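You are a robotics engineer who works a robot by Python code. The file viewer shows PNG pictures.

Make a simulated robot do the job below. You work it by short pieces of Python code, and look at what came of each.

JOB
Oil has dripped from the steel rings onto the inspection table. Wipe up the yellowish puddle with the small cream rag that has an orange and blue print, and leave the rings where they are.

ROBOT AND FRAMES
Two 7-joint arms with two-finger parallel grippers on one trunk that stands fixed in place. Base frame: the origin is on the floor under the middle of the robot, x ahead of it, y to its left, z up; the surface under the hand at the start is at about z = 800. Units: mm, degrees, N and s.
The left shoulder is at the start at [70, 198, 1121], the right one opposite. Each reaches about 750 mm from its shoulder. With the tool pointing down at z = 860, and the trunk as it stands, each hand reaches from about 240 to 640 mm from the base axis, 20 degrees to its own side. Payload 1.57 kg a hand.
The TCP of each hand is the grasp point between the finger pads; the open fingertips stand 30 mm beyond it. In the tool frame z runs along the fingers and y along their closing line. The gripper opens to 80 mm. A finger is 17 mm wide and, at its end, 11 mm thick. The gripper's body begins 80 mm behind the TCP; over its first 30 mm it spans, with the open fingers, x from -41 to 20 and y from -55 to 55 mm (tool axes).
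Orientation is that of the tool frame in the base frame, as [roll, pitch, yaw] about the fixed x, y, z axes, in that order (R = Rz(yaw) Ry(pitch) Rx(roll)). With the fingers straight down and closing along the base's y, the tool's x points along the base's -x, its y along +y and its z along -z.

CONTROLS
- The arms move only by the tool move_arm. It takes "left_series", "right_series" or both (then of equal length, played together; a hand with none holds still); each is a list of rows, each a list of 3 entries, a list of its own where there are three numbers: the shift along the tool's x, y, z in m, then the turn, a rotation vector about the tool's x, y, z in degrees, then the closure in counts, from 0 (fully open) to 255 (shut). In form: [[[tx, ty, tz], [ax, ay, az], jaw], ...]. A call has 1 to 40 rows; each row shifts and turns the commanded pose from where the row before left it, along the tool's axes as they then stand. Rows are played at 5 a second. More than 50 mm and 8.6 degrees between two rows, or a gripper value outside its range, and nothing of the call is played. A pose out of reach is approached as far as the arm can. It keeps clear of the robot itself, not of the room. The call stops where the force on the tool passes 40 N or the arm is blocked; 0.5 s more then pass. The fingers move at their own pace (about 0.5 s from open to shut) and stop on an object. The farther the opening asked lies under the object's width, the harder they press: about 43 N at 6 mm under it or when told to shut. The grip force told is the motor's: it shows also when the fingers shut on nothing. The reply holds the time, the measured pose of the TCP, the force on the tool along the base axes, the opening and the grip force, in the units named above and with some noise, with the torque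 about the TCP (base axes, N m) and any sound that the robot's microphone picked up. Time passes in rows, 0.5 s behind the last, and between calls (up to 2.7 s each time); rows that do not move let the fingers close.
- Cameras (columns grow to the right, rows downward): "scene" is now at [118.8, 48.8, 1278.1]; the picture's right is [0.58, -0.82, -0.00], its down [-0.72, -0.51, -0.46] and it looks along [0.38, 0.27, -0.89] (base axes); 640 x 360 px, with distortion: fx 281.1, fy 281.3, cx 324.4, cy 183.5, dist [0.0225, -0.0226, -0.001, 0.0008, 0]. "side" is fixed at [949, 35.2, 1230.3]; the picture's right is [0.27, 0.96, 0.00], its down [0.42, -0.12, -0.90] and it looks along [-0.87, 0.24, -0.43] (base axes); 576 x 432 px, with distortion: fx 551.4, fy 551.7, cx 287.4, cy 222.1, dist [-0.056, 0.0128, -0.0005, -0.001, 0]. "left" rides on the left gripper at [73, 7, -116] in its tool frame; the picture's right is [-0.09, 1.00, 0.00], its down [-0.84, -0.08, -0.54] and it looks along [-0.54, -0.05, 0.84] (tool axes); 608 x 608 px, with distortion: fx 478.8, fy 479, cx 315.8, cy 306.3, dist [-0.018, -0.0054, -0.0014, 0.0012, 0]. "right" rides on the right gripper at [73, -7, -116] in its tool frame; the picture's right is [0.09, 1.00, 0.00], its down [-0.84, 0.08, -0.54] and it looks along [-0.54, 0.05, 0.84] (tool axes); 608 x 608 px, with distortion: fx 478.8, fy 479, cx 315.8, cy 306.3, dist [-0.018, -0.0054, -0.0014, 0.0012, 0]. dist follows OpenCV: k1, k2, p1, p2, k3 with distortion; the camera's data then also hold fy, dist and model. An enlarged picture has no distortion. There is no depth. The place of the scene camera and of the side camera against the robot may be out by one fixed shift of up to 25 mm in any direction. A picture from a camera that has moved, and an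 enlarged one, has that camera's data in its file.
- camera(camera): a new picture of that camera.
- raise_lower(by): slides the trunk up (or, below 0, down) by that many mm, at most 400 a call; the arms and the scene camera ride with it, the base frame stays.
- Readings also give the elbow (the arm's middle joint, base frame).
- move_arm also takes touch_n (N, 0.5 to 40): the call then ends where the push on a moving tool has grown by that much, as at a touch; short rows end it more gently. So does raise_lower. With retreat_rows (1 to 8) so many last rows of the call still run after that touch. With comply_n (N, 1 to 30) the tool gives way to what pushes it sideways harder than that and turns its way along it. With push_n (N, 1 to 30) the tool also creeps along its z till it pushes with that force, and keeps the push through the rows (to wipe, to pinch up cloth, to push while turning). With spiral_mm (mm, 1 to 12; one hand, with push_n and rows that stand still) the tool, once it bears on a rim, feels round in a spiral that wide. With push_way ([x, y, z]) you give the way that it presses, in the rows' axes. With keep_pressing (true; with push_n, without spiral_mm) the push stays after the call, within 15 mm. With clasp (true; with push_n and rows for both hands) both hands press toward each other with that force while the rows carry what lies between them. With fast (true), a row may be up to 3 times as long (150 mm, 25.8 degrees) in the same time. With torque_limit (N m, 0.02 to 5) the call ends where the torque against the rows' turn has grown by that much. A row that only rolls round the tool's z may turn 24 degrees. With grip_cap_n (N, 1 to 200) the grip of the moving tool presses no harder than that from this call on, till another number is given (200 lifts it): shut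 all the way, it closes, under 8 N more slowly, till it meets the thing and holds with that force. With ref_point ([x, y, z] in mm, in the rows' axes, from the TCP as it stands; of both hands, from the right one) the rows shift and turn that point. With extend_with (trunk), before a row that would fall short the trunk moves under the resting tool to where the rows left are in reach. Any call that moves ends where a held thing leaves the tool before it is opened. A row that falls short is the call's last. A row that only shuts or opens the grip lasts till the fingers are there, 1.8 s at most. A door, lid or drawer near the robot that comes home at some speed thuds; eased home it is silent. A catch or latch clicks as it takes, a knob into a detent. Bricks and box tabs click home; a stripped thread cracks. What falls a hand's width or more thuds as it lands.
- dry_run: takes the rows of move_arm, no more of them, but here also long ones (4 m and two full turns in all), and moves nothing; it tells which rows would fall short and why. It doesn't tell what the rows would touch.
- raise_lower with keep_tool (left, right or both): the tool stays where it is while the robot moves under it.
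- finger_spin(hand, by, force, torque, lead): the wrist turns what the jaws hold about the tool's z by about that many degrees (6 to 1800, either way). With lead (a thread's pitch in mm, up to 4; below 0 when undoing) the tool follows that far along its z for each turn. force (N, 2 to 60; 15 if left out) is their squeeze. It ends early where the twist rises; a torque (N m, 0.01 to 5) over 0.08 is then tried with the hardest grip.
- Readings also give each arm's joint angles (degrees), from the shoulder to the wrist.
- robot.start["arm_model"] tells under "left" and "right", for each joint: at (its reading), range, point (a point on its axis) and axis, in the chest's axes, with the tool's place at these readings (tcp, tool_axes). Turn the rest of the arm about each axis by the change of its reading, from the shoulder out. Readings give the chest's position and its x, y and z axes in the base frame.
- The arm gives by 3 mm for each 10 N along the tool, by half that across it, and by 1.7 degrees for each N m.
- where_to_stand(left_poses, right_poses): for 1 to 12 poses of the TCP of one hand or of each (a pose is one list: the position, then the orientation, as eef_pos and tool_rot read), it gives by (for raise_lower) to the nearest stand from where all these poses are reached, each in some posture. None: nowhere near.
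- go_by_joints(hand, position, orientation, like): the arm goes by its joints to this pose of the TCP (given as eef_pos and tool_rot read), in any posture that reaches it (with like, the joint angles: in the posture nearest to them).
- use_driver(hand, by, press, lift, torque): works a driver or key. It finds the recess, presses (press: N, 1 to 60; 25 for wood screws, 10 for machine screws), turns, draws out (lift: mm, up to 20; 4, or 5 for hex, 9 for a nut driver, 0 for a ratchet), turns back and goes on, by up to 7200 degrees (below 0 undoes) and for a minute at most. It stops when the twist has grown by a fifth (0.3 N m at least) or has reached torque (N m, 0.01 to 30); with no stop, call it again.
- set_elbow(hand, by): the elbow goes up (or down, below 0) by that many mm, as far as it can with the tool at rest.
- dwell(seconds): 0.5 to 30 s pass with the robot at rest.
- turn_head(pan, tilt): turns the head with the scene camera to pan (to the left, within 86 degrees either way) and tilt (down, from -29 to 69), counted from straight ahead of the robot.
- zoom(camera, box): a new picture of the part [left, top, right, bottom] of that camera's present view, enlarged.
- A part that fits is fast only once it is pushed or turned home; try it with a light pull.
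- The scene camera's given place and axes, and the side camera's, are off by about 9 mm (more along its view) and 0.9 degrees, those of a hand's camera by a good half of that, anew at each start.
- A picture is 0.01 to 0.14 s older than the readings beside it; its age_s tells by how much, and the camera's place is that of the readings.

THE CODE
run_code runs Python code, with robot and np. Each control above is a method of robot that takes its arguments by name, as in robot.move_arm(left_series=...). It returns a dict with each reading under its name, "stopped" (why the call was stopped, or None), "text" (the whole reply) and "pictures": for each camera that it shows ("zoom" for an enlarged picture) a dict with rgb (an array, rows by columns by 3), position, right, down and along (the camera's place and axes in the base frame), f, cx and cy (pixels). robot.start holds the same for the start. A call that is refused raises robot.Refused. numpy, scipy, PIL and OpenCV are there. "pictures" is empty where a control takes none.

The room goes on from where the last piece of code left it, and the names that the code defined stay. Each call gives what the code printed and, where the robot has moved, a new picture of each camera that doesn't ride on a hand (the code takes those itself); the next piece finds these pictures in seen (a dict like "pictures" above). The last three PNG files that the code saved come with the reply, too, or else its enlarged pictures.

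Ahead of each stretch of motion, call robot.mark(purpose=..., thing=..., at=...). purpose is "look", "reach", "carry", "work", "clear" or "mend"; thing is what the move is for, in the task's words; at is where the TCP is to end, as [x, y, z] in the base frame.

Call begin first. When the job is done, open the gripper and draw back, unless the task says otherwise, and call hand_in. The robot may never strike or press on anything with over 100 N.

Request:
begin()

```text
The code runs in /workdir/runs/start0.
clock: 0.0
left_eef_pos: [305.0, 449.8, 1089.9]
left_tool_rot: [180.0, 0.0, -180.0]
left_contact_force: [-0.3, 0.1, 0.0]
left_wrist_torque: [0.0, -0.03, -0.02]
left_opening: 80.2
left_grasp_force: 0.0
left_joint angles: [36.9, 122.5, -18.3, 112.0, 122.6, -99.7, 9.4]
left_elbow: [16.9, 411.3, 1237.8]
right_eef_pos: [390.8, 3.8, 1052.7]
right_tool_rot: [179.9, -0.2, 180.0]
right_contact_force: [0.1, -0.1, 0.3]
right_wrist_torque: [0.01, 0.01, -0.03]
right_opening: 79.8
right_grasp_force: 0.1
right_joint angles: [104.0, 20.3, -80.7, 83.8, -78.1, 105.2, -113.8]
right_elbow: [307.0, -257.0, 1183.0]
trunk travel left (down, up): [-694.0, 246.0]
chest position: [2.2, 1.2, 1120.7]
chest axes: [[1.0, -0.0002, -0.002], [0.0002, 1.0, -0.0013], [0.002, 0.0013, 1.0]]
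head pan, tilt: [35.4, 62.4]
at 0 s; pictures: scene, side
```

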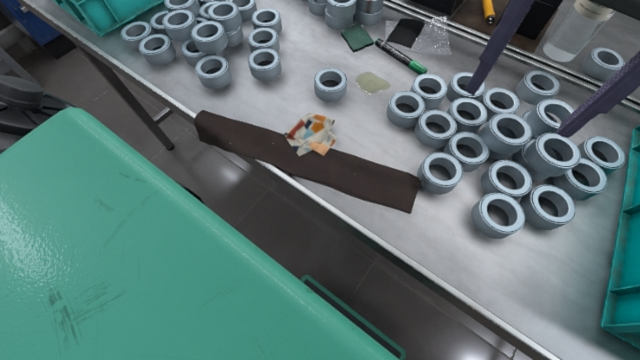

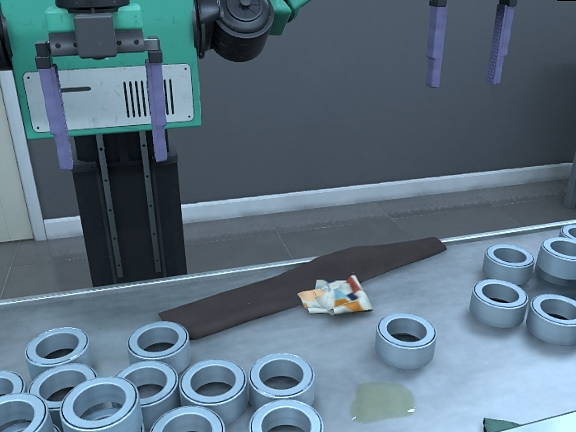

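```python
from PIL import Image
import json
print(robot.start.keys())
for k,p in robot.start['pictures'].items():
    print(k,{a:b for a,b in p.items() if a!='rgb'})
print(robot.start['arm_model'])
z1=robot.zoom(camera='scene',box=[260,50,420,170])
z2=robot.zoom(camera='side',box=[270,250,470,432])
l=robot.camera(camera='left')
Image.fromarray(z1['pictures']['zoom']['rgb']).save('z1.png')
Image.fromarray(z2['pictures']['zoom']['rgb']).save('z2.png')
Image.fromarray(l['pictures']['left']['rgb']).save('l.png')
for r in (z1,z2,l):
    for k,p in r['pictures'].items():
        print(k,p['rgb'].shape,{a:b for a,b in p.items() if a!='rgb'})
```

```text
dict_keys(['stopped', 'text', 'clock', 'left_eef_pos', 'left_tool_rot', 'left_contact_force', 'left_wrist_torque', 'left_opening', 'left_grasp_force', 'left_joint angles', 'left_elbow', 'right_eef_pos', 'right_tool_rot', 'right_contact_force', 'right_wrist_torque', 'right_opening', 'right_grasp_force', 'right_joint angles', 'right_elbow', 'trunk travel left (down, up)', 'chest position', 'chest axes', 'head pan, tilt', 'pictures', 'arm_model'])
scene {'position': array([ 118.8,   48.8, 1278.1]), 'right': array([ 5.792e-01, -8.152e-01, -1.000e-04]), 'down': array([-0.7232, -0.5138, -0.4614]), 'along': array([ 0.3761,  0.2673, -0.8872]), 'f': 281.1, 'cx': 324.4, 'cy': 183.5, 'fy': 281.3, 'dist': array([ 0.0225, -0.0226, -0.001 ,  0.0008,  0.    ]), 'model': 'radial', 'age_s': 0.029}
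right {'position': array([ 3.1790e+02, -5.0000e-01,  1.1687e+03]), 'right': array([-9.210e-02,  9.958e-01,  6.000e-04]), 'down': array([0.8376, 0.0772, 0.5408]), 'along': array([ 0.5384,  0.0504, -0.8412]), 'f': 478.8, 'cx': 315.8, 'cy': 306.3, 'fy': 479.0, 'dist': array([-0.018 , -0.0054, -0.0014,  0.0012,  0.    ]), 'model': 'radial', 'age_s': 0.025}
left {'position': array([ 233.6,  455.7, 1206.9]), 'right': array([9.230e-02, 9.958e-01, 9.000e-04]), 'down': array([ 0.8369, -0.078 ,  0.5419]), 'along': array([ 0.5397, -0.0492, -0.8404]), 'f': 478.8, 'cx': 315.8, 'cy': 306.3, 'fy': 479.0, 'dist': array([-0.018 , -0.0054, -0.0014,  0.0012,  0.    ]), 'model': 'radial', 'age_s': 0.044}
side {'position': array([ 949. ,   35.2, 1230.3]), 'right': array([0.2666, 0.9638, 0.    ]), 'down': array([ 0.4178, -0.1156, -0.9011]), 'along': array([-0.8685,  0.2403, -0.4335]), 'f': 551.4, 'cx': 287.4, 'cy': 222.1, 'fy': 551.7, 'dist': array([-0.056 ,  0.0128, -0.0005, -0.001 ,  0.    ]), 'model': 'radial', 'age_s': 0.032}
{'left': {'at': [36.88, 122.5, -18.33, 112.05, 122.62, -99.71, 9.35], 'range': [[-66.0, 170.0], [-23.0, 147.0], [-147.0, 147.0], [2.0, 144.0], [-164.0, 164.0], [-115.0, 115.0], [-172.0, 172.0]], 'point': [[67.8, 132.1, 0.6], [67.8, 196.9, 0.7], [43.6, 260.1, 32.9], [12.5, 412.2, 118.2], [102.5, 421.0, 148.7], [300.3, 446.6, 182.2], [300.5, 446.8, 127.2]], 'axis': [[0.0, -1.0, -0.0013], [0.7988, -0.0008, 0.6017], [0.3233, -0.8428, -0.4303], [0.2305, 0.5111, -0.828], [-0.972, 0.1602, -0.1717], [-0.1621, -0.9868, -0.0031], [-0.0036, -0.0026, 1.0]], 'slides': [False, False, False, False, False, False, False], 'tcp': [301.0, 447.2, -27.8], 'tool_axes': [[-1.0, -0.0004, -0.0036], [-0.0004, 1.0, 0.0026], [0.0036, 0.0026, -1.0]]}, 'right': {'at': [103.97, 20.28, -80.68, 83.85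, -78.11, 105.18, -113.76], 'range': [[-66.0, 170.0], [-23.0, 147.0], [-147.0, 147.0], [2.0, 144.0], [-164.0, 164.0], [-115.0, 115.0], [-172.0, 172.0]], 'point': [[67.8, -135.0, 0.3], [67.8, -199.8, 0.2], [136.0, -225.8, 17.3], [303.2, -260.7, 63.8], [362.9, -192.5, 93.5], [385.6, 1.8, 144.7], [385.8, 1.9, 89.7]], 'axis': [[0.0, -1.0, -0.0013], [0.2433, 0.0012, -0.9699], [0.9098, -0.3468, 0.2278], [-0.2946, -0.1532, 0.9433], [0.3881, 0.8828, 0.2646], [-0.9152, 0.4029, -0.0019], [0.0029, 0.0018, -1.0]], 'slides': [False, False, False, False, False, False, False], 'tcp': [386.2, 2.2, -65.3], 'tool_axes': [[-1.0, -0.0001, -0.0029], [-0.0001, 1.0, 0.0018], [0.0029, 0.0018, -1.0]]}}
zoom (358, 640, 3) {'position': array([ 118.8,   48.8, 1278.1]), 'right': array([ 5.792e-01, -8.152e-01, -1.000e-04]), 'down': array([-0.7232, -0.5138, -0.4614]), 'along': array([ 0.3761,  0.2673, -0.8872]), 'f': 845.0, 'cx': 273.4, 'cy': 398.6, 'age_s': 0.029}
zoom (435, 576, 3) {'position': array([ 949. ,   35.2, 1230.3]), 'right': array([0.2666, 0.9638, 0.    ]), 'down': array([ 0.4178, -0.1156, -0.9011]), 'along': array([-0.8685,  0.2403, -0.4335]), 'f': 1295.9, 'cx': 90.4, 'cy': -65.5, 'age_s': 0.032}
left (608, 608, 3) {'position': array([ 233.6,  455.7, 1206.9]), 'right': array([9.230e-02, 9.958e-01, 9.000e-04]), 'down': array([ 0.8369, -0.078 ,  0.5419]), 'along': array([ 0.5397, -0.0492, -0.8404]), 'f': 478.8, 'cx': 315.8, 'cy': 306.3, 'fy': 479.0, 'dist': array([-0.018 , -0.0054, -0.0014,  0.0012,  0.    ]), 'model': 'radial', 'age_s': 0.044}
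at 0 s; pictures: z1.png, z2.png, l.png
```

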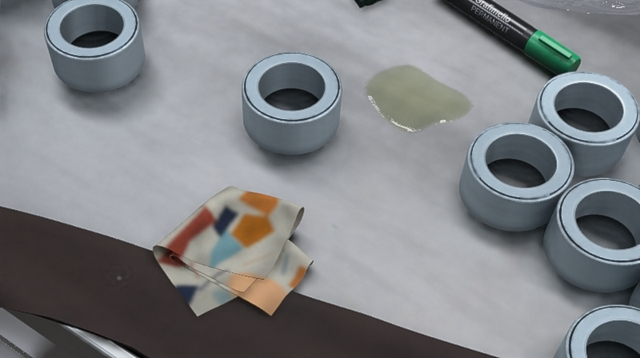

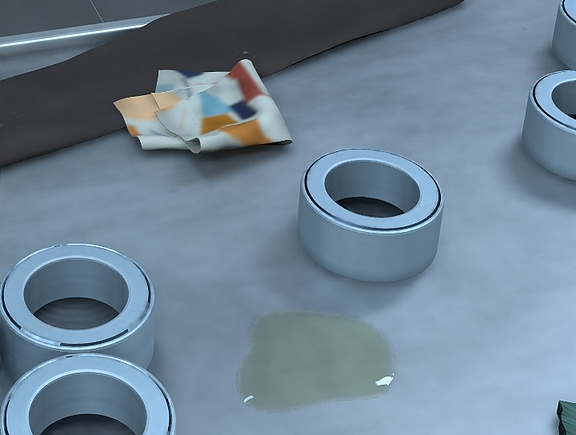

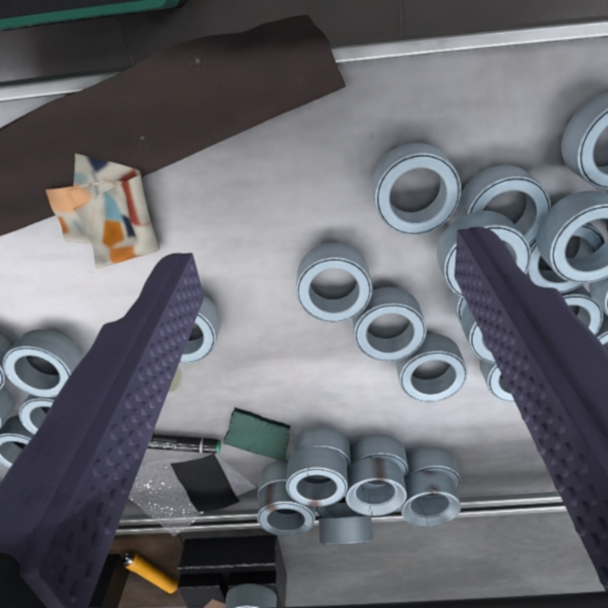

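```python
import cv2
def ray(p,u,v):
    fy=p.get('fy',p['f'])
    K=np.array([[p['f'],0,p['cx']],[0,fy,p['cy']],[0,0,1.]])
    d=p.get('dist',None)
    if d is None: d=np.zeros(5)
    x,y=cv2.undistortPoints(np.array([[[u,v]]],float),K,np.array(d,float))[0,0]
    r=x*p['right']+y*p['down']+p['along']
    return np.array(p['position'],float),r/np.linalg.norm(r)
def onz(p,u,v,z):
    o,r=ray(p,u,v); return o+r*(z-o[2])/r[2]
def tri(*obs):
    A=np.zeros((3,3));b=np.zeros(3);rs=[]
    for p,u,v in obs:
        o,r=ray(p,u,v);M=np.eye(3)-np.outer(r,r);A+=M;b+=M@o;rs.append((o,M))
    X=np.linalg.solve(A,b)
    return X.round(1),[round(float(np.linalg.norm(M@(X-o))),1) for o,M in rs]
def proj(p,X):
    d=np.array(X,float)-p['position']
    c=np.array([d@p['right'],d@p['down'],d@p['along']])
    K=np.array([[p['f'],0,p['cx']],[0,p.get('fy',p['f']),p['cy']],[0,0,1.]])
    dd=p.get('dist',None)
    if dd is None: dd=np.zeros(5)
    return cv2.projectPoints(c.reshape(1,1,3),np.zeros(3),np.zeros(3),K,np.array(dd,float))[0][0,0]
def zm(cam,box,name=None):
    p=robot.zoom(camera=cam,box=box)['pictures']['zoom']
    if name: Image.fromarray(p['rgb']).save(name)
    return p
Z1=z1['pictures']['zoom'];Z2=z2['pictures']['zoom'];L0=l['pictures']['left']
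ZL=zm('left',[20,120,200,300],'a.png')
ZS=zm('side',[285,255,385,330],'b.png')
R0=robot.camera(camera='right')['pictures']['right']
Image.fromarray(R0['rgb']).save('c.png')
```

```text
at 0 s; pictures: a.png, b.png, c.png
```

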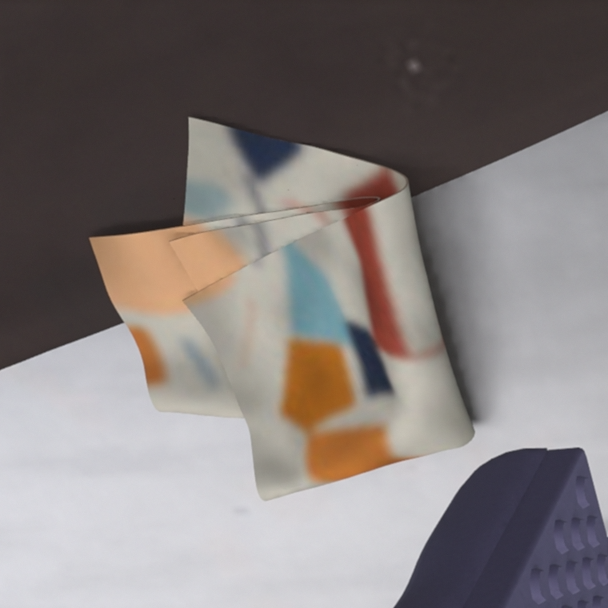

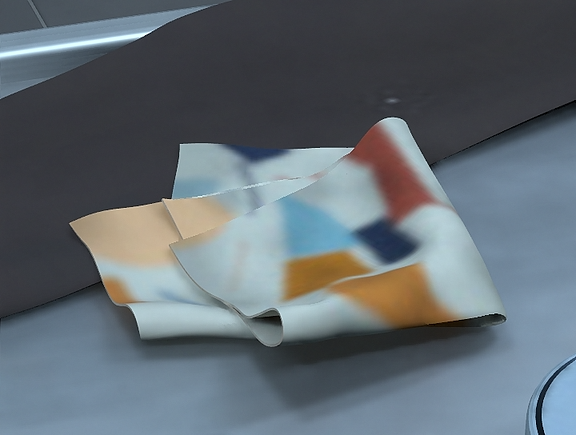

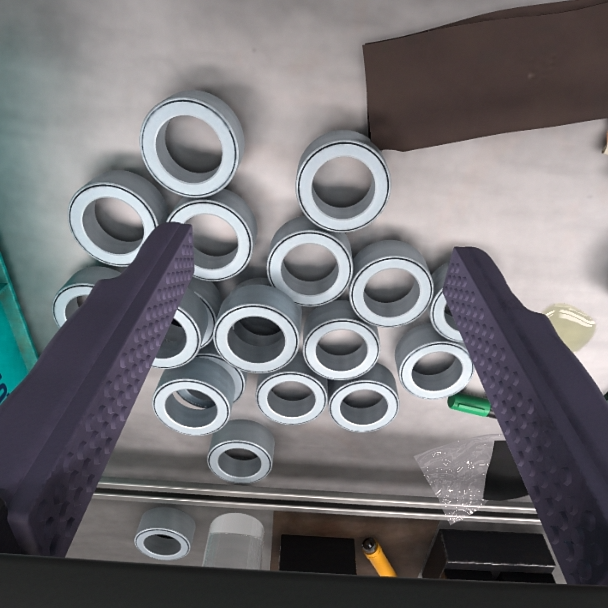

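```python
pl=dict(A=(189,117),B=(90,238),C=(170,240),D=(183,299),E=(263,499),F=(473,435),G=(405,180),H=(157,410),spot=(414,66))
ps=dict(A=(180,144),B=(69,222),C=(163,199),D=(169,245),E=(275,345),F=(505,318),G=(395,119),H=(140,338),spot=(392,101))
pc=dict(A=(197,316),B=(271,315),C=(245,292),D=(265,279),E=(303,208),F=(231,186),G=(154,248),H=(313,260),spot=(119,278))
for k in pl:
    print(k,'L+side',tri((ZL,*pl[k]),(ZS,*ps[k])),'L+scene',tri((ZL,*pl[k]),(Z1,*pc[k])),'sc+side',tri((Z1,*pc[k]),(ZS,*ps[k])),'all',tri((ZL,*pl[k]),(ZS,*ps[k]),(Z1,*pc[k])))
print('ring top',tri((Z1,292,87),(Z2,372,188)))
print('ring2 top',tri((Z1,522,161),(Z2,76,294)))
print('puddle',tri((Z1,416,98),(Z2,317,360)))
ZR=zm('right',[488,260,608,380],'a.png')
ZP=zm('side',[330,360,440,432],'b.png')
ZC=zm('scene',[310,50,430,120],'c.png')
```

```text
A L+side (array([318.9, 252.9, 819.4]), [0.9, 0.9]) L+scene (array([322.5, 257.3, 830.4]), [5.6, 5.6]) sc+side (array([328.5, 252.8, 828.2]), [4.6, 4.6]) all (array([323.8, 254.5, 825.1]), [5.7, 4.7, 7.3])
B L+side (array([345.6, 216.9, 819.5]), [1.3, 1.3]) L+scene (array([350.1, 220.5, 828.2]), [6.5, 6.5]) sc+side (array([356.1, 216. , 828.8]), [3.7, 3.7]) all (array([350.9, 217.9, 824.9]), [6.5, 3.9, 7.4])
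C L+side (array([347. , 239.2, 823.2]), [0.8, 0.8]) L+scene (array([351.6, 242.3, 832.7]), [7.0, 7.0]) sc+side (array([358.4, 237.9, 832.9]), [3.6, 3.6]) all (array([352.7, 240. , 828.9]), [7.1, 3.7, 7.9])
D L+side (array([363. , 235.6, 821.1]), [0.8, 0.8]) L+scene (array([367.7, 238.5, 830.8]), [7.5, 7.5]) sc+side (array([374.8, 234.1, 831.3]), [3.6, 3.6]) all (array([368.9, 236.2, 827. ]), [7.4, 3.7, 8.3])
E L+side (array([417.4, 241.4, 829.3]), [0.3, 0.3]) L+scene (array([419.8, 245.5, 842.9]), [8.2, 8.2]) sc+side (array([429.5, 241.1, 840.8]), [5.2, 5.2]) all (array([423. , 242.7, 836.4]), [8.1, 4.7, 9.8])
F L+side (array([408.4, 299.3, 819.7]), [0.1, 0.1]) L+scene (array([412.8, 300.8, 832.9]), [9.7, 9.7]) sc+side (array([422.7, 296.4, 832.7]), [4.5, 4.5]) all (array([415.3, 299.1, 827.3]), [9.5, 3.9, 10.7])
G L+side (array([335.9, 303.1, 828.3]), [1.7, 1.7]) L+scene (array([340.8, 306.8, 840.5]), [7.4, 7.4]) sc+side (array([347.7, 300.8, 839.6]), [5.4, 5.4]) all (array([341.9, 303.9, 835.2]), [7.4, 5.7, 9.1])
H L+side (array([393.5, 217.7, 819.7]), [0.4, 0.4]) L+scene (array([396.5, 221.1, 832.2]), [7.8, 7.8]) sc+side (array([405.9, 217.7, 830. ]), [3.9, 3.9]) all (array([399.3, 218.8, 826.2]), [8.0, 3.5, 8.9])
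spot L+side (array([312.6, 310.7, 819.1]), [0.4, 0.4]) L+scene (array([315.3, 314.4, 833.2]), [5.5, 5.5]) sc+side (array([322. , 310.8, 828.1]), [5.3, 5.3]) all (array([317.2, 312.3, 825.6]), [5.7, 5.2, 7.8])
ring top (array([501. , 301.3, 857.6]), [4.1, 4.1])
ring2 top (array([535.8, 143.8, 856.7]), [0.6, 0.6])
puddle (array([571.9, 241. , 829.2]), [1.7, 1.7])
at 0 s; pictures: a.png, b.png, c.png
```

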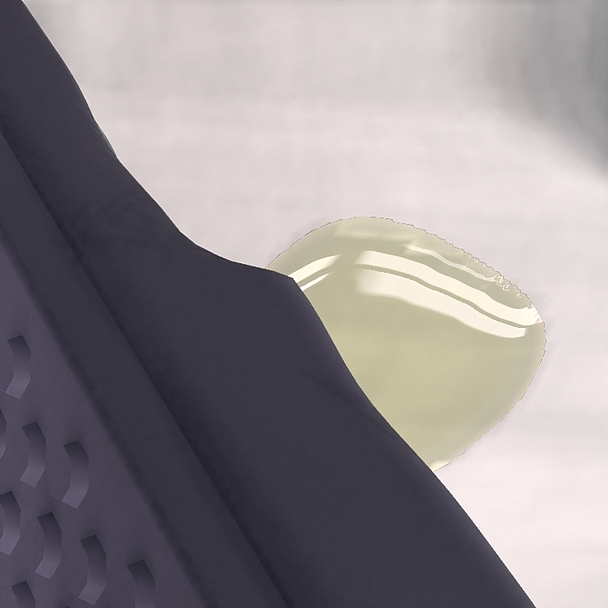

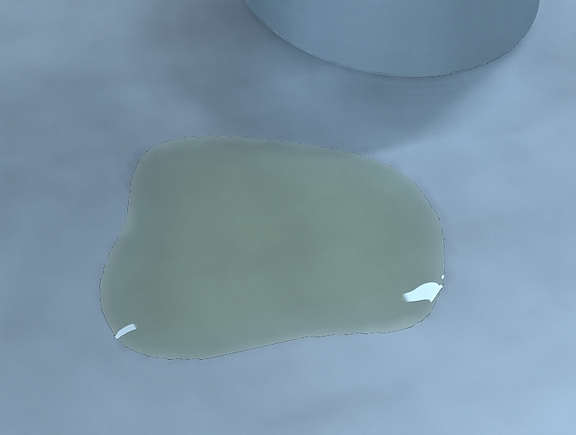

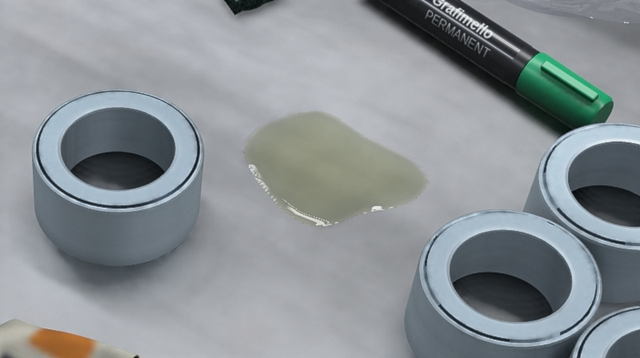

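```python
def projN(p,X):
    d=np.asarray(X,float)-p['position']
    c=np.stack([d@p['right'],d@p['down'],d@p['along']],-1)
    x=c[...,0]/c[...,2];y=c[...,1]/c[...,2]
    dd=p.get('dist',None)
    if dd is not None:
        k1,k2,p1,p2,k3=dd;r2=x*x+y*y;rad=1+k1*r2+k2*r2*r2+k3*r2**3
        x,y=x*rad+2*p1*x*y+p2*(r2+2*x*x),y*rad+p1*(r2+2*y*y)+2*p2*x*y
    return np.stack([p['f']*x+p['cx'],p.get('fy',p['f'])*y+p['cy']],-1)
def ortho(p,z,x0=280,x1=720,y0=50,y1=490,s=1.5,grid=50):
    # up = +x, left = +y
    H=int((x1-x0)*s);W=int((y1-y0)*s)
    xs=x1-np.arange(H)/s;ys=y1-np.arange(W)/s
    X=np.stack(list(np.meshgrid(xs,ys,indexing='ij'))+[np.full((H,W),z)],-1)
    uv=projN(p,X).astype(np.float32)
    im=cv2.remap(np.ascontiguousarray(p['rgb']),uv[...,0],uv[...,1],cv2.INTER_CUBIC)
    if grid:
        for x in range(int(np.ceil(x0/grid)*grid),int(x1),grid):
            r=int((x1-x)*s);im[r,::3]=(255,0,0);cv2.putText(im,str(x),(0,r-2),0,0.4,(255,255,0))
        for y in range(int(np.ceil((y0+1)/grid)*grid),int(y1),grid):
            c=int((y1-y)*s);im[::3,c]=(255,0,0);cv2.putText(im,str(y),(c+2,12),0,0.4,(255,255,0))
    return im
S0=robot.start['pictures']['side'];C0=robot.start['pictures']['scene']
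ims=[ortho(p,817) for p in (L0,R0,S0,C0)]
Image.fromarray(np.vstack([np.hstack(ims[:2]),np.hstack(ims[2:])])).save('a.png')
```

```text
at 0 s; pictures: a.png
```

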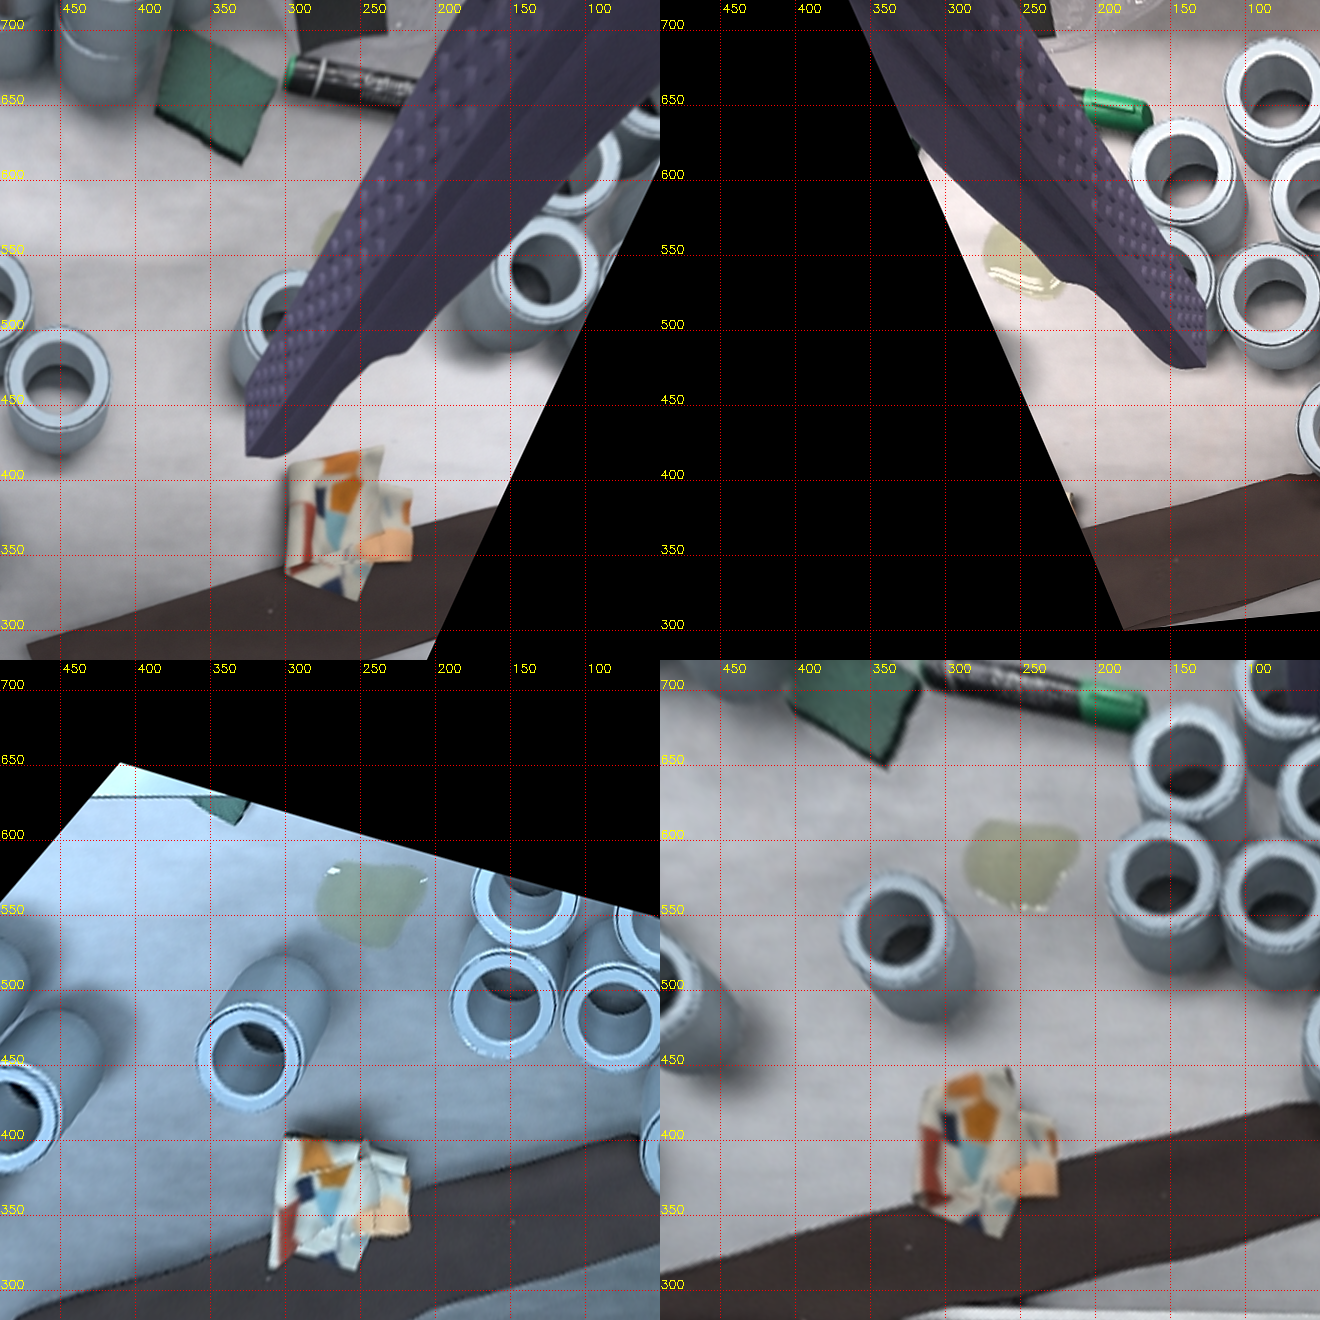

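```python
from scipy.spatial.transform import Rotation as Rot, Slerp
from scipy.interpolate import CubicSpline, PchipInterpolator
st=dict(robot.start)
def Rof(e): return Rot.from_euler('xyz',e,degrees=True)
DOWN=Rof([180,0,180])
def jaw(w): return int(round(255*(1-w/80)))
def cur(): return np.array(st['left_eef_pos'],float),Rof(st['left_tool_rot'])
def rows_from(P,Rs,J,p0=None,R0_=None):
    p,R=cur()
    if p0 is not None: p=np.array(p0,float)
    if R0_ is not None: R=R0_
    out=[]
    for q,Q,j in zip(P,Rs,J):
        t=R.inv().apply(np.array(q)-p)/1000;a=(R.inv()*Q).as_rotvec(degrees=True)
        out.append([[float(v) for v in t],[float(v) for v in a],int(round(j))]);p=np.array(q,float);R=Q
    return out
def ease(n):
    t=np.arange(1,n+1)/n; return t*t*(3-2*t)
def show(r):
    global st
    st={**st,**{k:v for k,v in r.items() if k!='pictures'}}
    print({k:r[k] for k in r if (k.startswith('left') or k in('stopped','clock','chest position'))})
    t=r['text']
    ex=[x for x in t.split('\n') if not x.startswith(('left_','right_','clock','chest','trunk','head'))]
    print(ex)
for tgt in ([381,267,847],[557,244,847],[585,280,847],[590,205,847],[600,285,847]):
    r=robot.dry_run(left_series=rows_from([[381,267,905],tgt],[DOWN]*2,[0,0]))
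    print(tgt,r['text'])
print(robot.where_to_stand(left_poses=[[381,267,847,180,0,180],[585,280,847,180,0,180],[590,205,847,180,0,180]])['text'])
# puddle outline
pts=[(145,152),(200,136),(300,143),(380,163),(425,195),(444,250),(440,300),(400,330),(300,338),(190,359),(130,348),(100,295),(125,220)]
PUD=np.array([onz(ZP,u,v,817) for u,v in pts]);print(PUD.round(0))
for nm,(u,v) in dict(r1=(372,188),r2=(76,294)).items(): print(nm,onz(Z2,u,v,850))
```

```text
[381, 267, 847] every row is in reach
[557, 244, 847] every row is in reach
[585, 280, 847] every row is in reach
[590, 205, 847] every row is in reach
[600, 285, 847] every row is in reach
by: None
[[529. 230. 817.]
 [528. 243. 817.]
 [535. 263. 817.]
 [545. 276. 817.]
 [556. 281. 817.]
 [571. 277. 817.]
 [583. 270. 817.]
 [588. 259. 817.]
 [585. 240. 817.]
 [584. 217. 817.]
 [578. 207. 817.]
 [564. 207. 817.]
 [546. 219. 817.]]
r1 [494.43971267 301.58575968 850.        ]
r2 [528.59220555 145.10469017 850.        ]
at 0 s; pictures: scene, side
```

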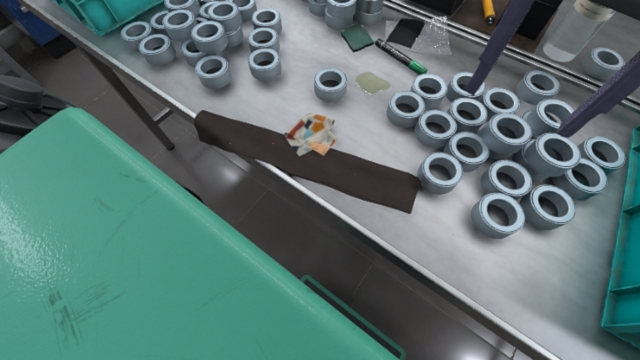

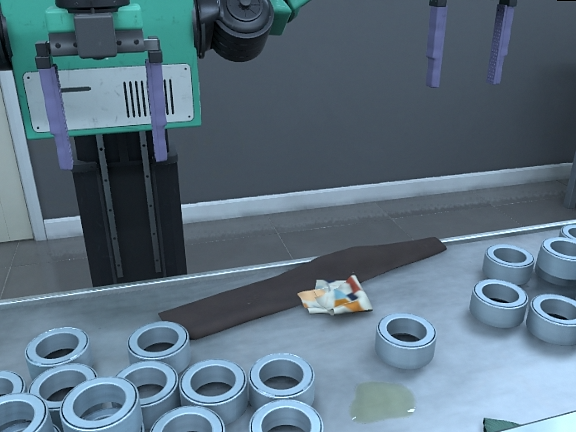

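```python
def bez(ctrl,t):
    c=[np.array(x,float) for x in ctrl];t=np.asarray(t)[:,None]
    while len(c)>1: c=[(1-t)*a+t*b for a,b in zip(c[:-1],c[1:])]
    return c[0]
p,R=cur();tgt=np.array([381,267,885.])
n=12;e=ease(n)
P=bez([p,[381,267,1000],tgt],e)
rows=rows_from(P,[DOWN]*n,jaw(50)*e)
print(max(np.linalg.norm(r[0]) for r in rows),robot.dry_run(left_series=rows)['text'])
robot.mark(purpose='reach',thing='small cream rag',at=tgt.tolist())
r=robot.move_arm(left_series=rows);show(r)
L1=robot.camera(camera='left')['pictures']['left']
Image.fromarray(L1['rgb']).save('a.png')
Image.fromarray(ortho(L1,817)).save('b.png')
ZS1=zm('side',[255,200,415,330],'c.png')
```

```text
0.038998507670457865 every row is in reach
{'stopped': None, 'clock': 3.7, 'left_eef_pos': [381.2, 265.7, 886.3], 'left_tool_rot': [-179.8, -0.2, -179.8], 'left_contact_force': [0.5, 0.6, -0.6], 'left_wrist_torque': [-0.03, 0.02, 0.01], 'left_opening': 49.0, 'left_grasp_force': 0.1, 'left_joint angles': [-27.1, 120.1, 15.9, 132.9, 101.4, -61.9, 51.4], 'left_elbow': [154.2, 411.7, 1228.6], "left joints allow a turn about the tool's z of": [220.0, -130.0], 'chest position': [2.7, 0.0, 1120.8]}
["left joints allow a turn about the tool's z of: [220.0, -130.0]"]
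at 4 s; pictures: scene, side, a.png, b.png, c.png
```

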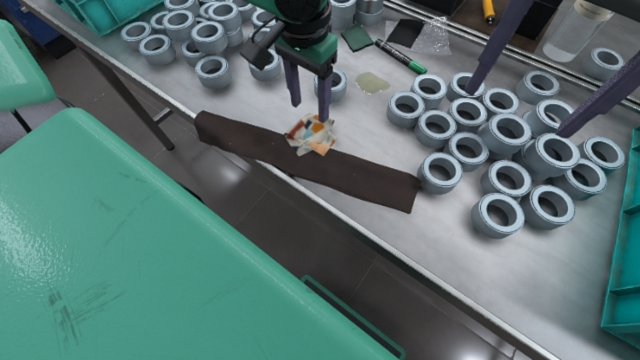

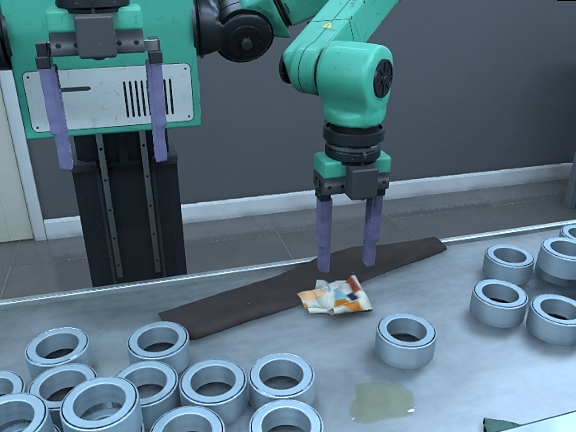

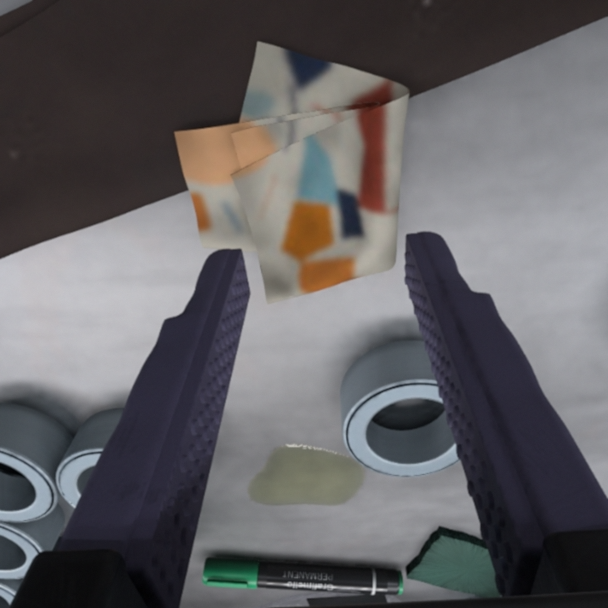

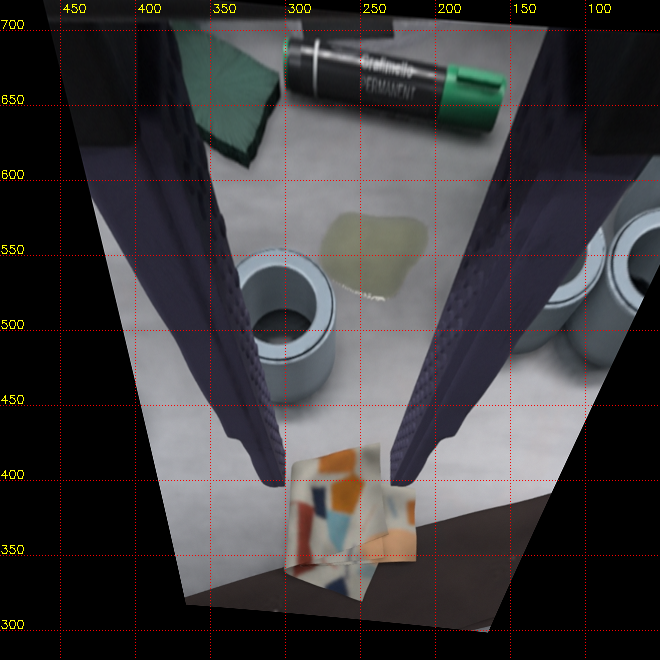

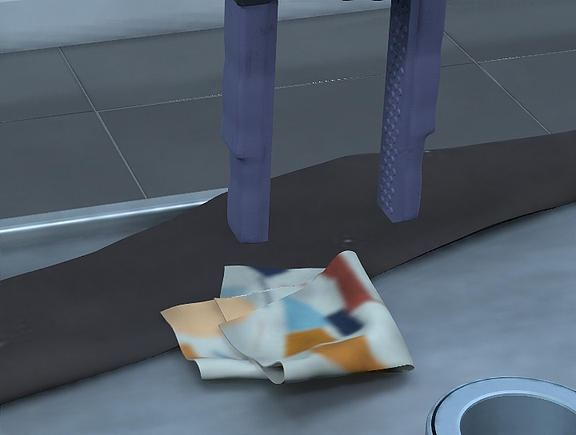

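```python
p,R=cur()
for s in (-1,1):
    X=p+R.apply([8.5,s*24.5,30]);print(X,proj(L1,X),proj(ZS1,p+R.apply([-8.5,s*24.5,30])))
print(onz(L1,240,250,856.3),onz(L1,407,235,856.3))
print(onz(ZS1,268,241,856.3),onz(ZS1,392,222,856.3))
p1=dict(A=(258,41),B=(174,131),C=(232,133),D=(231,175),E=(268,303),F=(396,265),H=(201,248),spot=(426,2))
for k in p1: print(k,tri((ZL,*pl[k]),(L1,*p1[k])),tri((ZS,*ps[k]),(L1,*p1[k])))
im=L1['rgb'].copy()
for s in(-1,1):
    q=np.array([proj(L1,[382+a,263+s*b,821]) for a,b in((-8.5,24.5),(8.5,24.5),(8.5,35.5),(-8.5,35.5))]).astype(np.int32)
    cv2.polylines(im,[q],True,(0,255,0),1)
Image.fromarray(im).save('a.png')
```

```text
[372.6815698  241.06554477 856.41555652] [245.69385807 233.07364907] [258.09413165 283.01491676]
[372.50993188 290.06494564 856.24451564] [393.45771299 220.01709743] [378.05619562 265.0216291 ]
[378.72178144 238.04496567 856.3       ] [378.24390528 294.52747678 856.3       ]
[361.32789402 255.12788624 856.3       ] [360.61108391 308.13041248 856.3       ]
A (array([320.5, 248.8, 810.5]), [0.8, 0.8]) (array([319.6, 250.6, 820.8]), [1.0, 1.0])
B (array([348.8, 210.3, 807.1]), [0.9, 0.9]) (array([345.6, 215. , 820.7]), [0.7, 0.7])
C (array([350.1, 234.1, 812.7]), [0.4, 0.4]) (array([347.6, 237.2, 824.5]), [1.0, 1.0])
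D (array([366.9, 230. , 809.9]), [0.2, 0.2]) (array([363.4, 233.6, 822.3]), [1.0, 1.0])
E (array([420. , 239. , 824.7]), [0.2, 0.2]) (array([417.4, 240.3, 829.6]), [0.6, 0.6])
F (array([411.6, 296.8, 813.9]), [0.5, 0.5]) (array([409.3, 297.3, 820.3]), [1.6, 1.6])
H (array([398.3, 210.2, 808.5]), [0.3, 0.3]) (array([393.8, 215.8, 820.5]), [2.1, 2.1])
spot (array([313.9, 307.7, 810.6]), [0.7, 0.7]) (array([313.7, 307.6, 820. ]), [2.0, 2.0])
at 4 s; pictures: a.png
```

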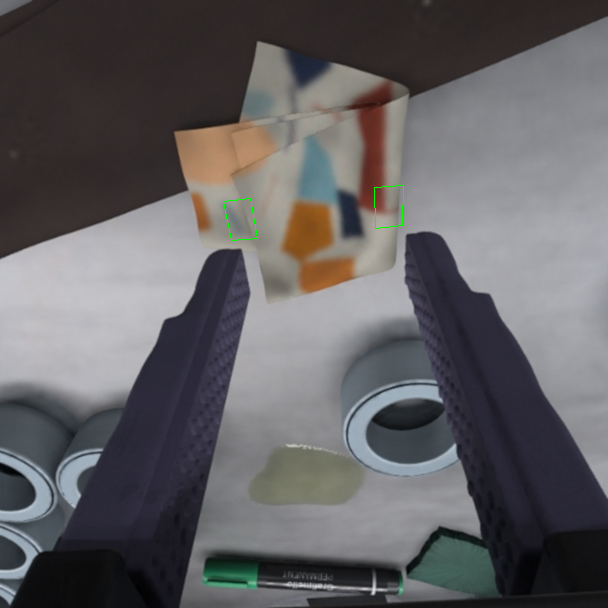

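```python
p,R=cur()
zs=list(np.linspace(p[2],846,9)[1:])+[842.5,839.5]+list(np.arange(837.5,821,-1.5))
f=np.clip((np.arange(len(zs))+1)/5,0,1)
P=[[p[0]+(383-p[0])*a,p[1]+(264-p[1])*a,z] for a,z in zip(f,zs)]
robot.mark(purpose='reach',thing='small cream rag',at=[383,264,832])
r=robot.move_arm(left_series=rows_from(P,[DOWN]*len(P),[jaw(45)]*len(P)),touch_n=3);show(r)
L2=robot.camera(camera='left')['pictures']['left']
Image.fromarray(L2['rgb']).save('a.png')
ZS2=zm('side',[275,235,405,335],'c.png')
```

```text
{'stopped': "stopped in row 17 (left hand): the force on the tool changed by as much as was asked; the commanded pose now lies on the row's line, as far along as the tool got", 'clock': 7.5, 'left_eef_pos': [382.4, 265.1, 832.8], 'left_tool_rot': [180.0, 0.2, -179.8], 'left_contact_force': [-0.1, 0.2, 1.2], 'left_wrist_torque': [-0.02, 0.01, 0.01], 'left_opening': 45.0, 'left_grasp_force': 0.0, 'left_joint angles': [-38.8, 122.8, 15.4, 130.8, 92.4, -52.9, 55.8], 'left_elbow': [179.7, 401.9, 1213.4], "left joints allow a turn about the tool's z of": [220.0, -120.0], 'chest position': [2.9, -0.1, 1120.7]}
["left joints allow a turn about the tool's z of: [220.0, -120.0]", "stopped in row 17 (left hand): the force on the tool changed by as much as was asked; the commanded pose now lies on the row's line, as far along as the tool got"]
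at 8 s; pictures: scene, side, a.png, c.png
```

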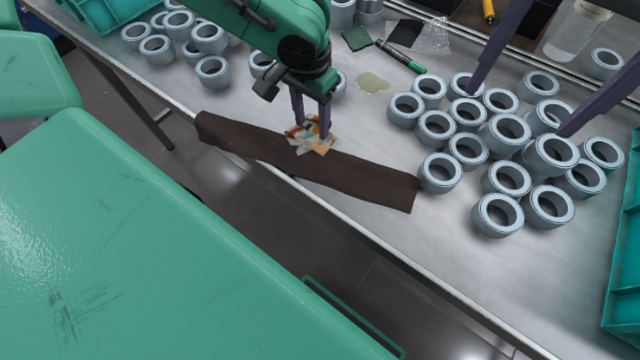

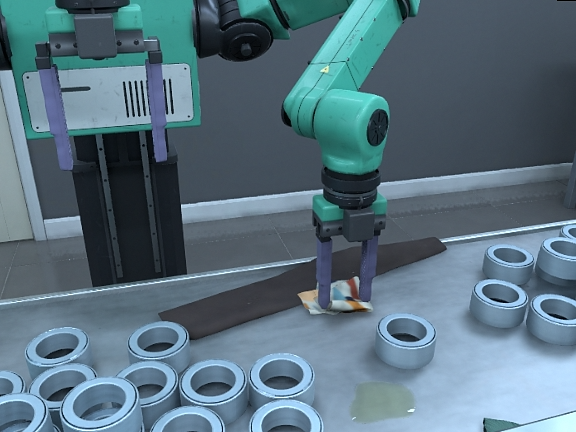

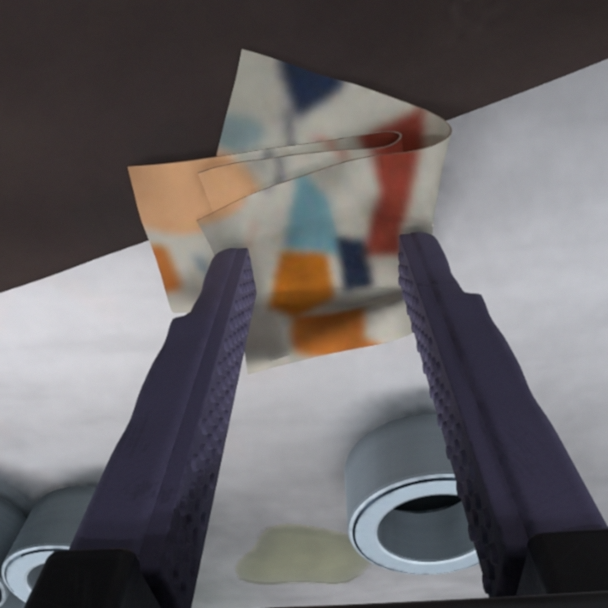

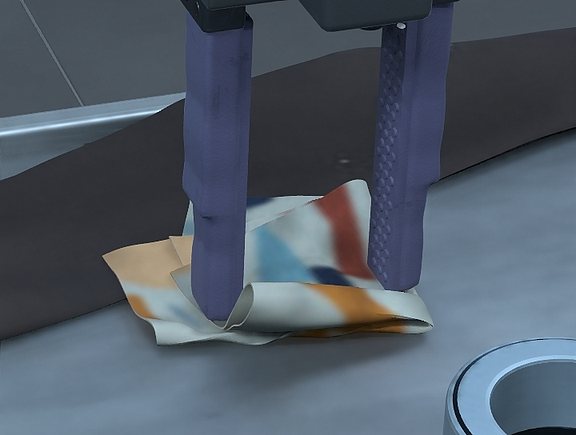

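```python
robot.mark(purpose='reach',thing='small cream rag',at=[382,265,832])
Z=[0,0,0]
J=[jaw(45)]*2+[140,170,200,230,255,255]
r=robot.move_arm(left_series=[[Z,Z,j] for j in J],push_n=4);show(r)
L3=robot.camera(camera='left')['pictures']['left']
Image.fromarray(L3['rgb']).save('a.png')
ZS3=zm('side',[275,235,405,335],'c.png')
ZC3=zm('scene',[260,95,370,165],'b.png')
```

```text
{'stopped': None, 'clock': 10.1, 'left_eef_pos': [382.2, 264.8, 832.4], 'left_tool_rot': [180.0, 0.0, 179.7], 'left_contact_force': [-0.1, -0.8, 5.0], 'left_mean force': [0.05, -0.07, 3.65], 'left_wrist_torque': [0.02, 0.01, 0.0], 'left_opening': 4.0, 'left_grasp_force': 42.9, 'left_joint angles': [-39.1, 123.0, 15.6, 130.7, 92.4, -52.9, 55.5], 'left_elbow': [179.7, 401.9, 1213.4], "left joints allow a turn about the tool's z of": [220.0, -120.0], 'chest position': [2.4, -0.4, 1120.8]}
["left joints allow a turn about the tool's z of: [220.0, -120.0]"]
at 10 s; pictures: scene, side, a.png, c.png, b.png
```

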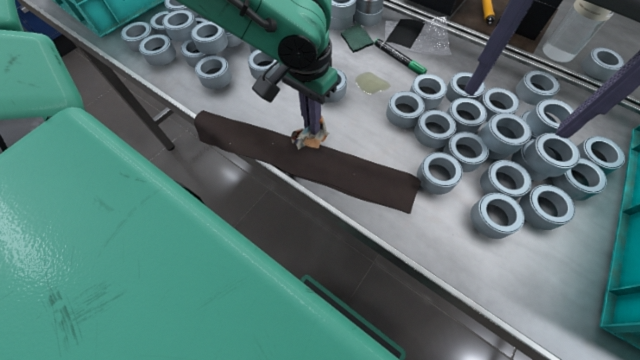

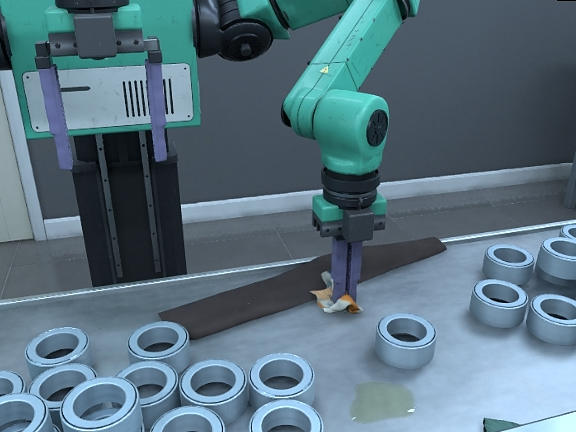

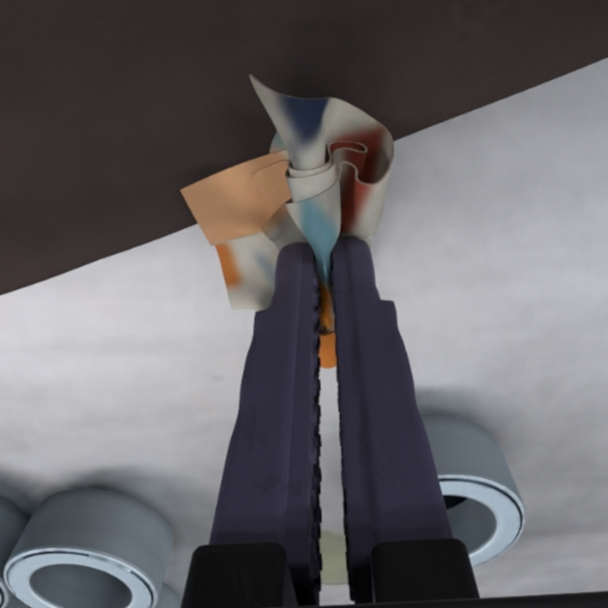

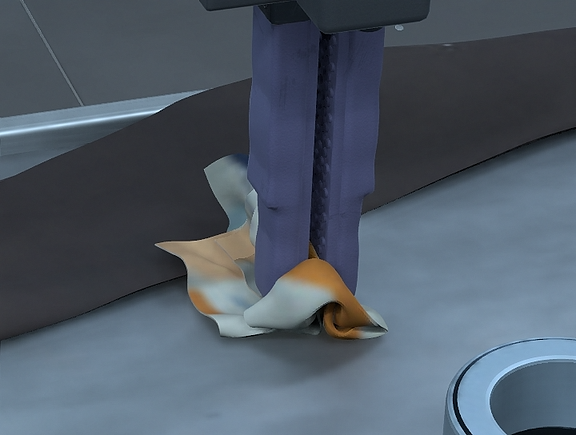

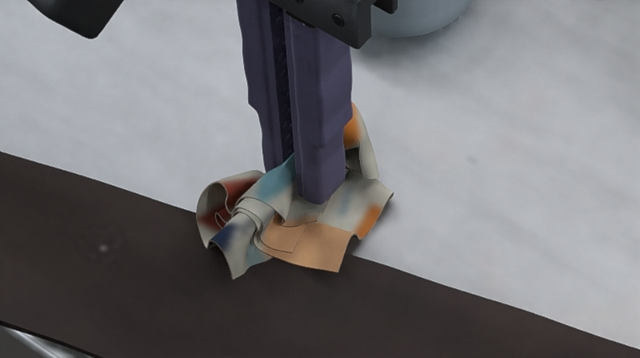

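```python
from scipy.optimize import least_squares
def adj(p,d):
    Q=Rot.from_rotvec(d[3:6],degrees=True);q=dict(p)
    q['position']=p['position']+d[:3]
    for k in('right','down','along'): q[k]=Q.apply(p[k])
    return q
obs=[]
p2=dict(A=(242,49),B=(128,166))
for k in ('A','B','C','D','E','F','H','spot'):
    obs+=[('h',ZL,k,pl[k]),('s',ZS,k,ps[k]),('c',Z1,k,pc[k]),('h',L1,k,p1[k])]
obs+=[('h',L0,'pad',(235,408)),('h',L1,'pad',(440,527)),('c',ZC,'pad',(236,14))]
known=[]
def tip(pos,rot,w,sx,sy,out=0): return np.array(pos)+Rof(rot).apply([sx*8.5,sy*(w/2+1.3+out),29.5])
a0=([305,449.8,1089.9],[180,0,180],80.2);a1=([381.2,265.7,886.3],[-179.8,-.2,-179.8],49)
known+=[('h',L0,tip(*a0,1,-1),(192,254)),('h',L0,tip(*a0,1,1),(459,230)),('h',L1,tip(*a1,1,-1),(240,250)),('h',L1,tip(*a1,1,1),(407,235)),
        ('s',ZS1,tip(*a1,-1,-1),(268,241)),('s',ZS1,tip(*a1,-1,1),(392,222)),('s',S0,tip(*a0,-1,-1),(439,87)),('s',S0,tip(*a0,-1,1),(494,84))]
ar=([390.8,3.8,1052.7],[179.9,-.2,180],79.8)
known+=[('s',S0,tip(*ar,-1,-1),(72,168)),('s',S0,tip(*ar,-1,1),(156,161))]
names=['A','B','C','D','E','F','H','spot','pad']
X0=[tri(*[(p,*uv) for c,p,k,uv in obs if k==n])[0] for n in names]
def res(v):
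    D=dict(h=v[:6],s=v[6:12],c=v[12:18]);X=dict(zip(names,v[18:].reshape(-1,3)));o=[]
    for c,p,k,uv in obs+known:
        x=X[k] if isinstance(k,str) else k
        q=adj(p,D[c]);o+=list((projN(q,x)-uv)*np.linalg.norm(x-q['position'])/p['f']/0.8)
    o+=list(v[:3]/5)+list(v[3:6]/.4)+list(v[6:9]/14)+list(v[9:12]/.7)+list(v[12:15]/14)+list(v[15:18]/.7)
    o+=[(X['pad'][2]-800.5)/1.5,(X['spot'][2]-802)/1.5]
    return np.array(o)
sol=least_squares(res,np.r_[np.zeros(18),np.ravel(X0)]);v=sol.x
DH,DS,DC=v[:6],v[6:12],v[12:18]
print(DH.round(1),DS.round(1),DC.round(1),np.sqrt(np.mean(sol.fun**2)));print(v[18:].reshape(-1,3).round(1))
kw=dict(x0=430,x1=680,y0=110,y1=360,s=2.4,grid=25)
ims=[ortho(adj(L1,DH),800.5,**kw),ortho(adj(Z2,DS),800.5,**kw),ortho(adj(Z1,DC),800.5,**kw),ortho(adj(Z1,DC),835,**kw)]
Image.fromarray(np.vstack([np.hstack(ims[:2]),np.hstack(ims[2:])])).save('a.png')
PUD=np.array([onz(adj(ZP,DS),u,v,801) for u,v in pts]);print(PUD.round(0))
print(tri((adj(Z1,DC),292,87),(adj(Z2,DS),372,188)),tri((adj(Z1,DC),522,161),(adj(Z2,DS),76,294)),onz(adj(Z1,DC),588,106,835))
Image.fromarray(ortho(adj(L3,DH),805,x0=300,x1=450,y0=190,y1=340,s=4,grid=25)).save('b.png')
```

```text
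[  0.1  -0.6 -12.5  -0.3  -0.   -0.2] [ -5.6  -3.6 -19.7   0.1  -0.2  -0. ] [ -0.8  -9.2 -34.1  -0.    0.3   0.9] 0.7778082865234868
[[319.8 247.5 801.9]
 [346.8 211.1 802.5]
 [348.7 233.3 806. ]
 [364.9 229.6 804.3]
 [419.1 236.7 814. ]
 [411.3 293.5 803.8]
 [395.  211.9 804.2]
 [313.5 305.5 801.3]
 [616.5 323.5 800. ]]
[[530. 225. 801.]
 [528. 238. 801.]
 [536. 257. 801.]
 [545. 271. 801.]
 [556. 275. 801.]
 [571. 272. 801.]
 [583. 265. 801.]
 [588. 254. 801.]
 [584. 235. 801.]
 [584. 212. 801.]
 [578. 203. 801.]
 [564. 202. 801.]
 [547. 214. 801.]]
(array([489.9, 298.6, 828.9]), [0.4, 0.4]) (array([524.1, 141. , 828.7]), [1.3, 1.3]) [585.62731229 126.03326029 835.        ]
Traceback (most recent call last):
  File "code10", line 38, in <module>
    Image.fromarray(ortho(adj(L3,DH),805,x0=300,x1=450,y0=190,y1=340,s=4,grid=25)).save('b.png')
                    ~~~~~^^^^^^^^^^^^^^^^^^^^^^^^^^^^^^^^^^^^^^^^^^^^^^^^^^^^^^^^
  File "code4", line 20, in ortho
    r=int((x1-x)*s);im[r,::3]=(255,0,0);cv2.putText(im,str(x),(0,r-2),0,0.4,(255,255,0))
                    ~~^^^^^^^
IndexError: index 600 is out of bounds for axis 0 with size 600
at 10 s; pictures: a.png
```

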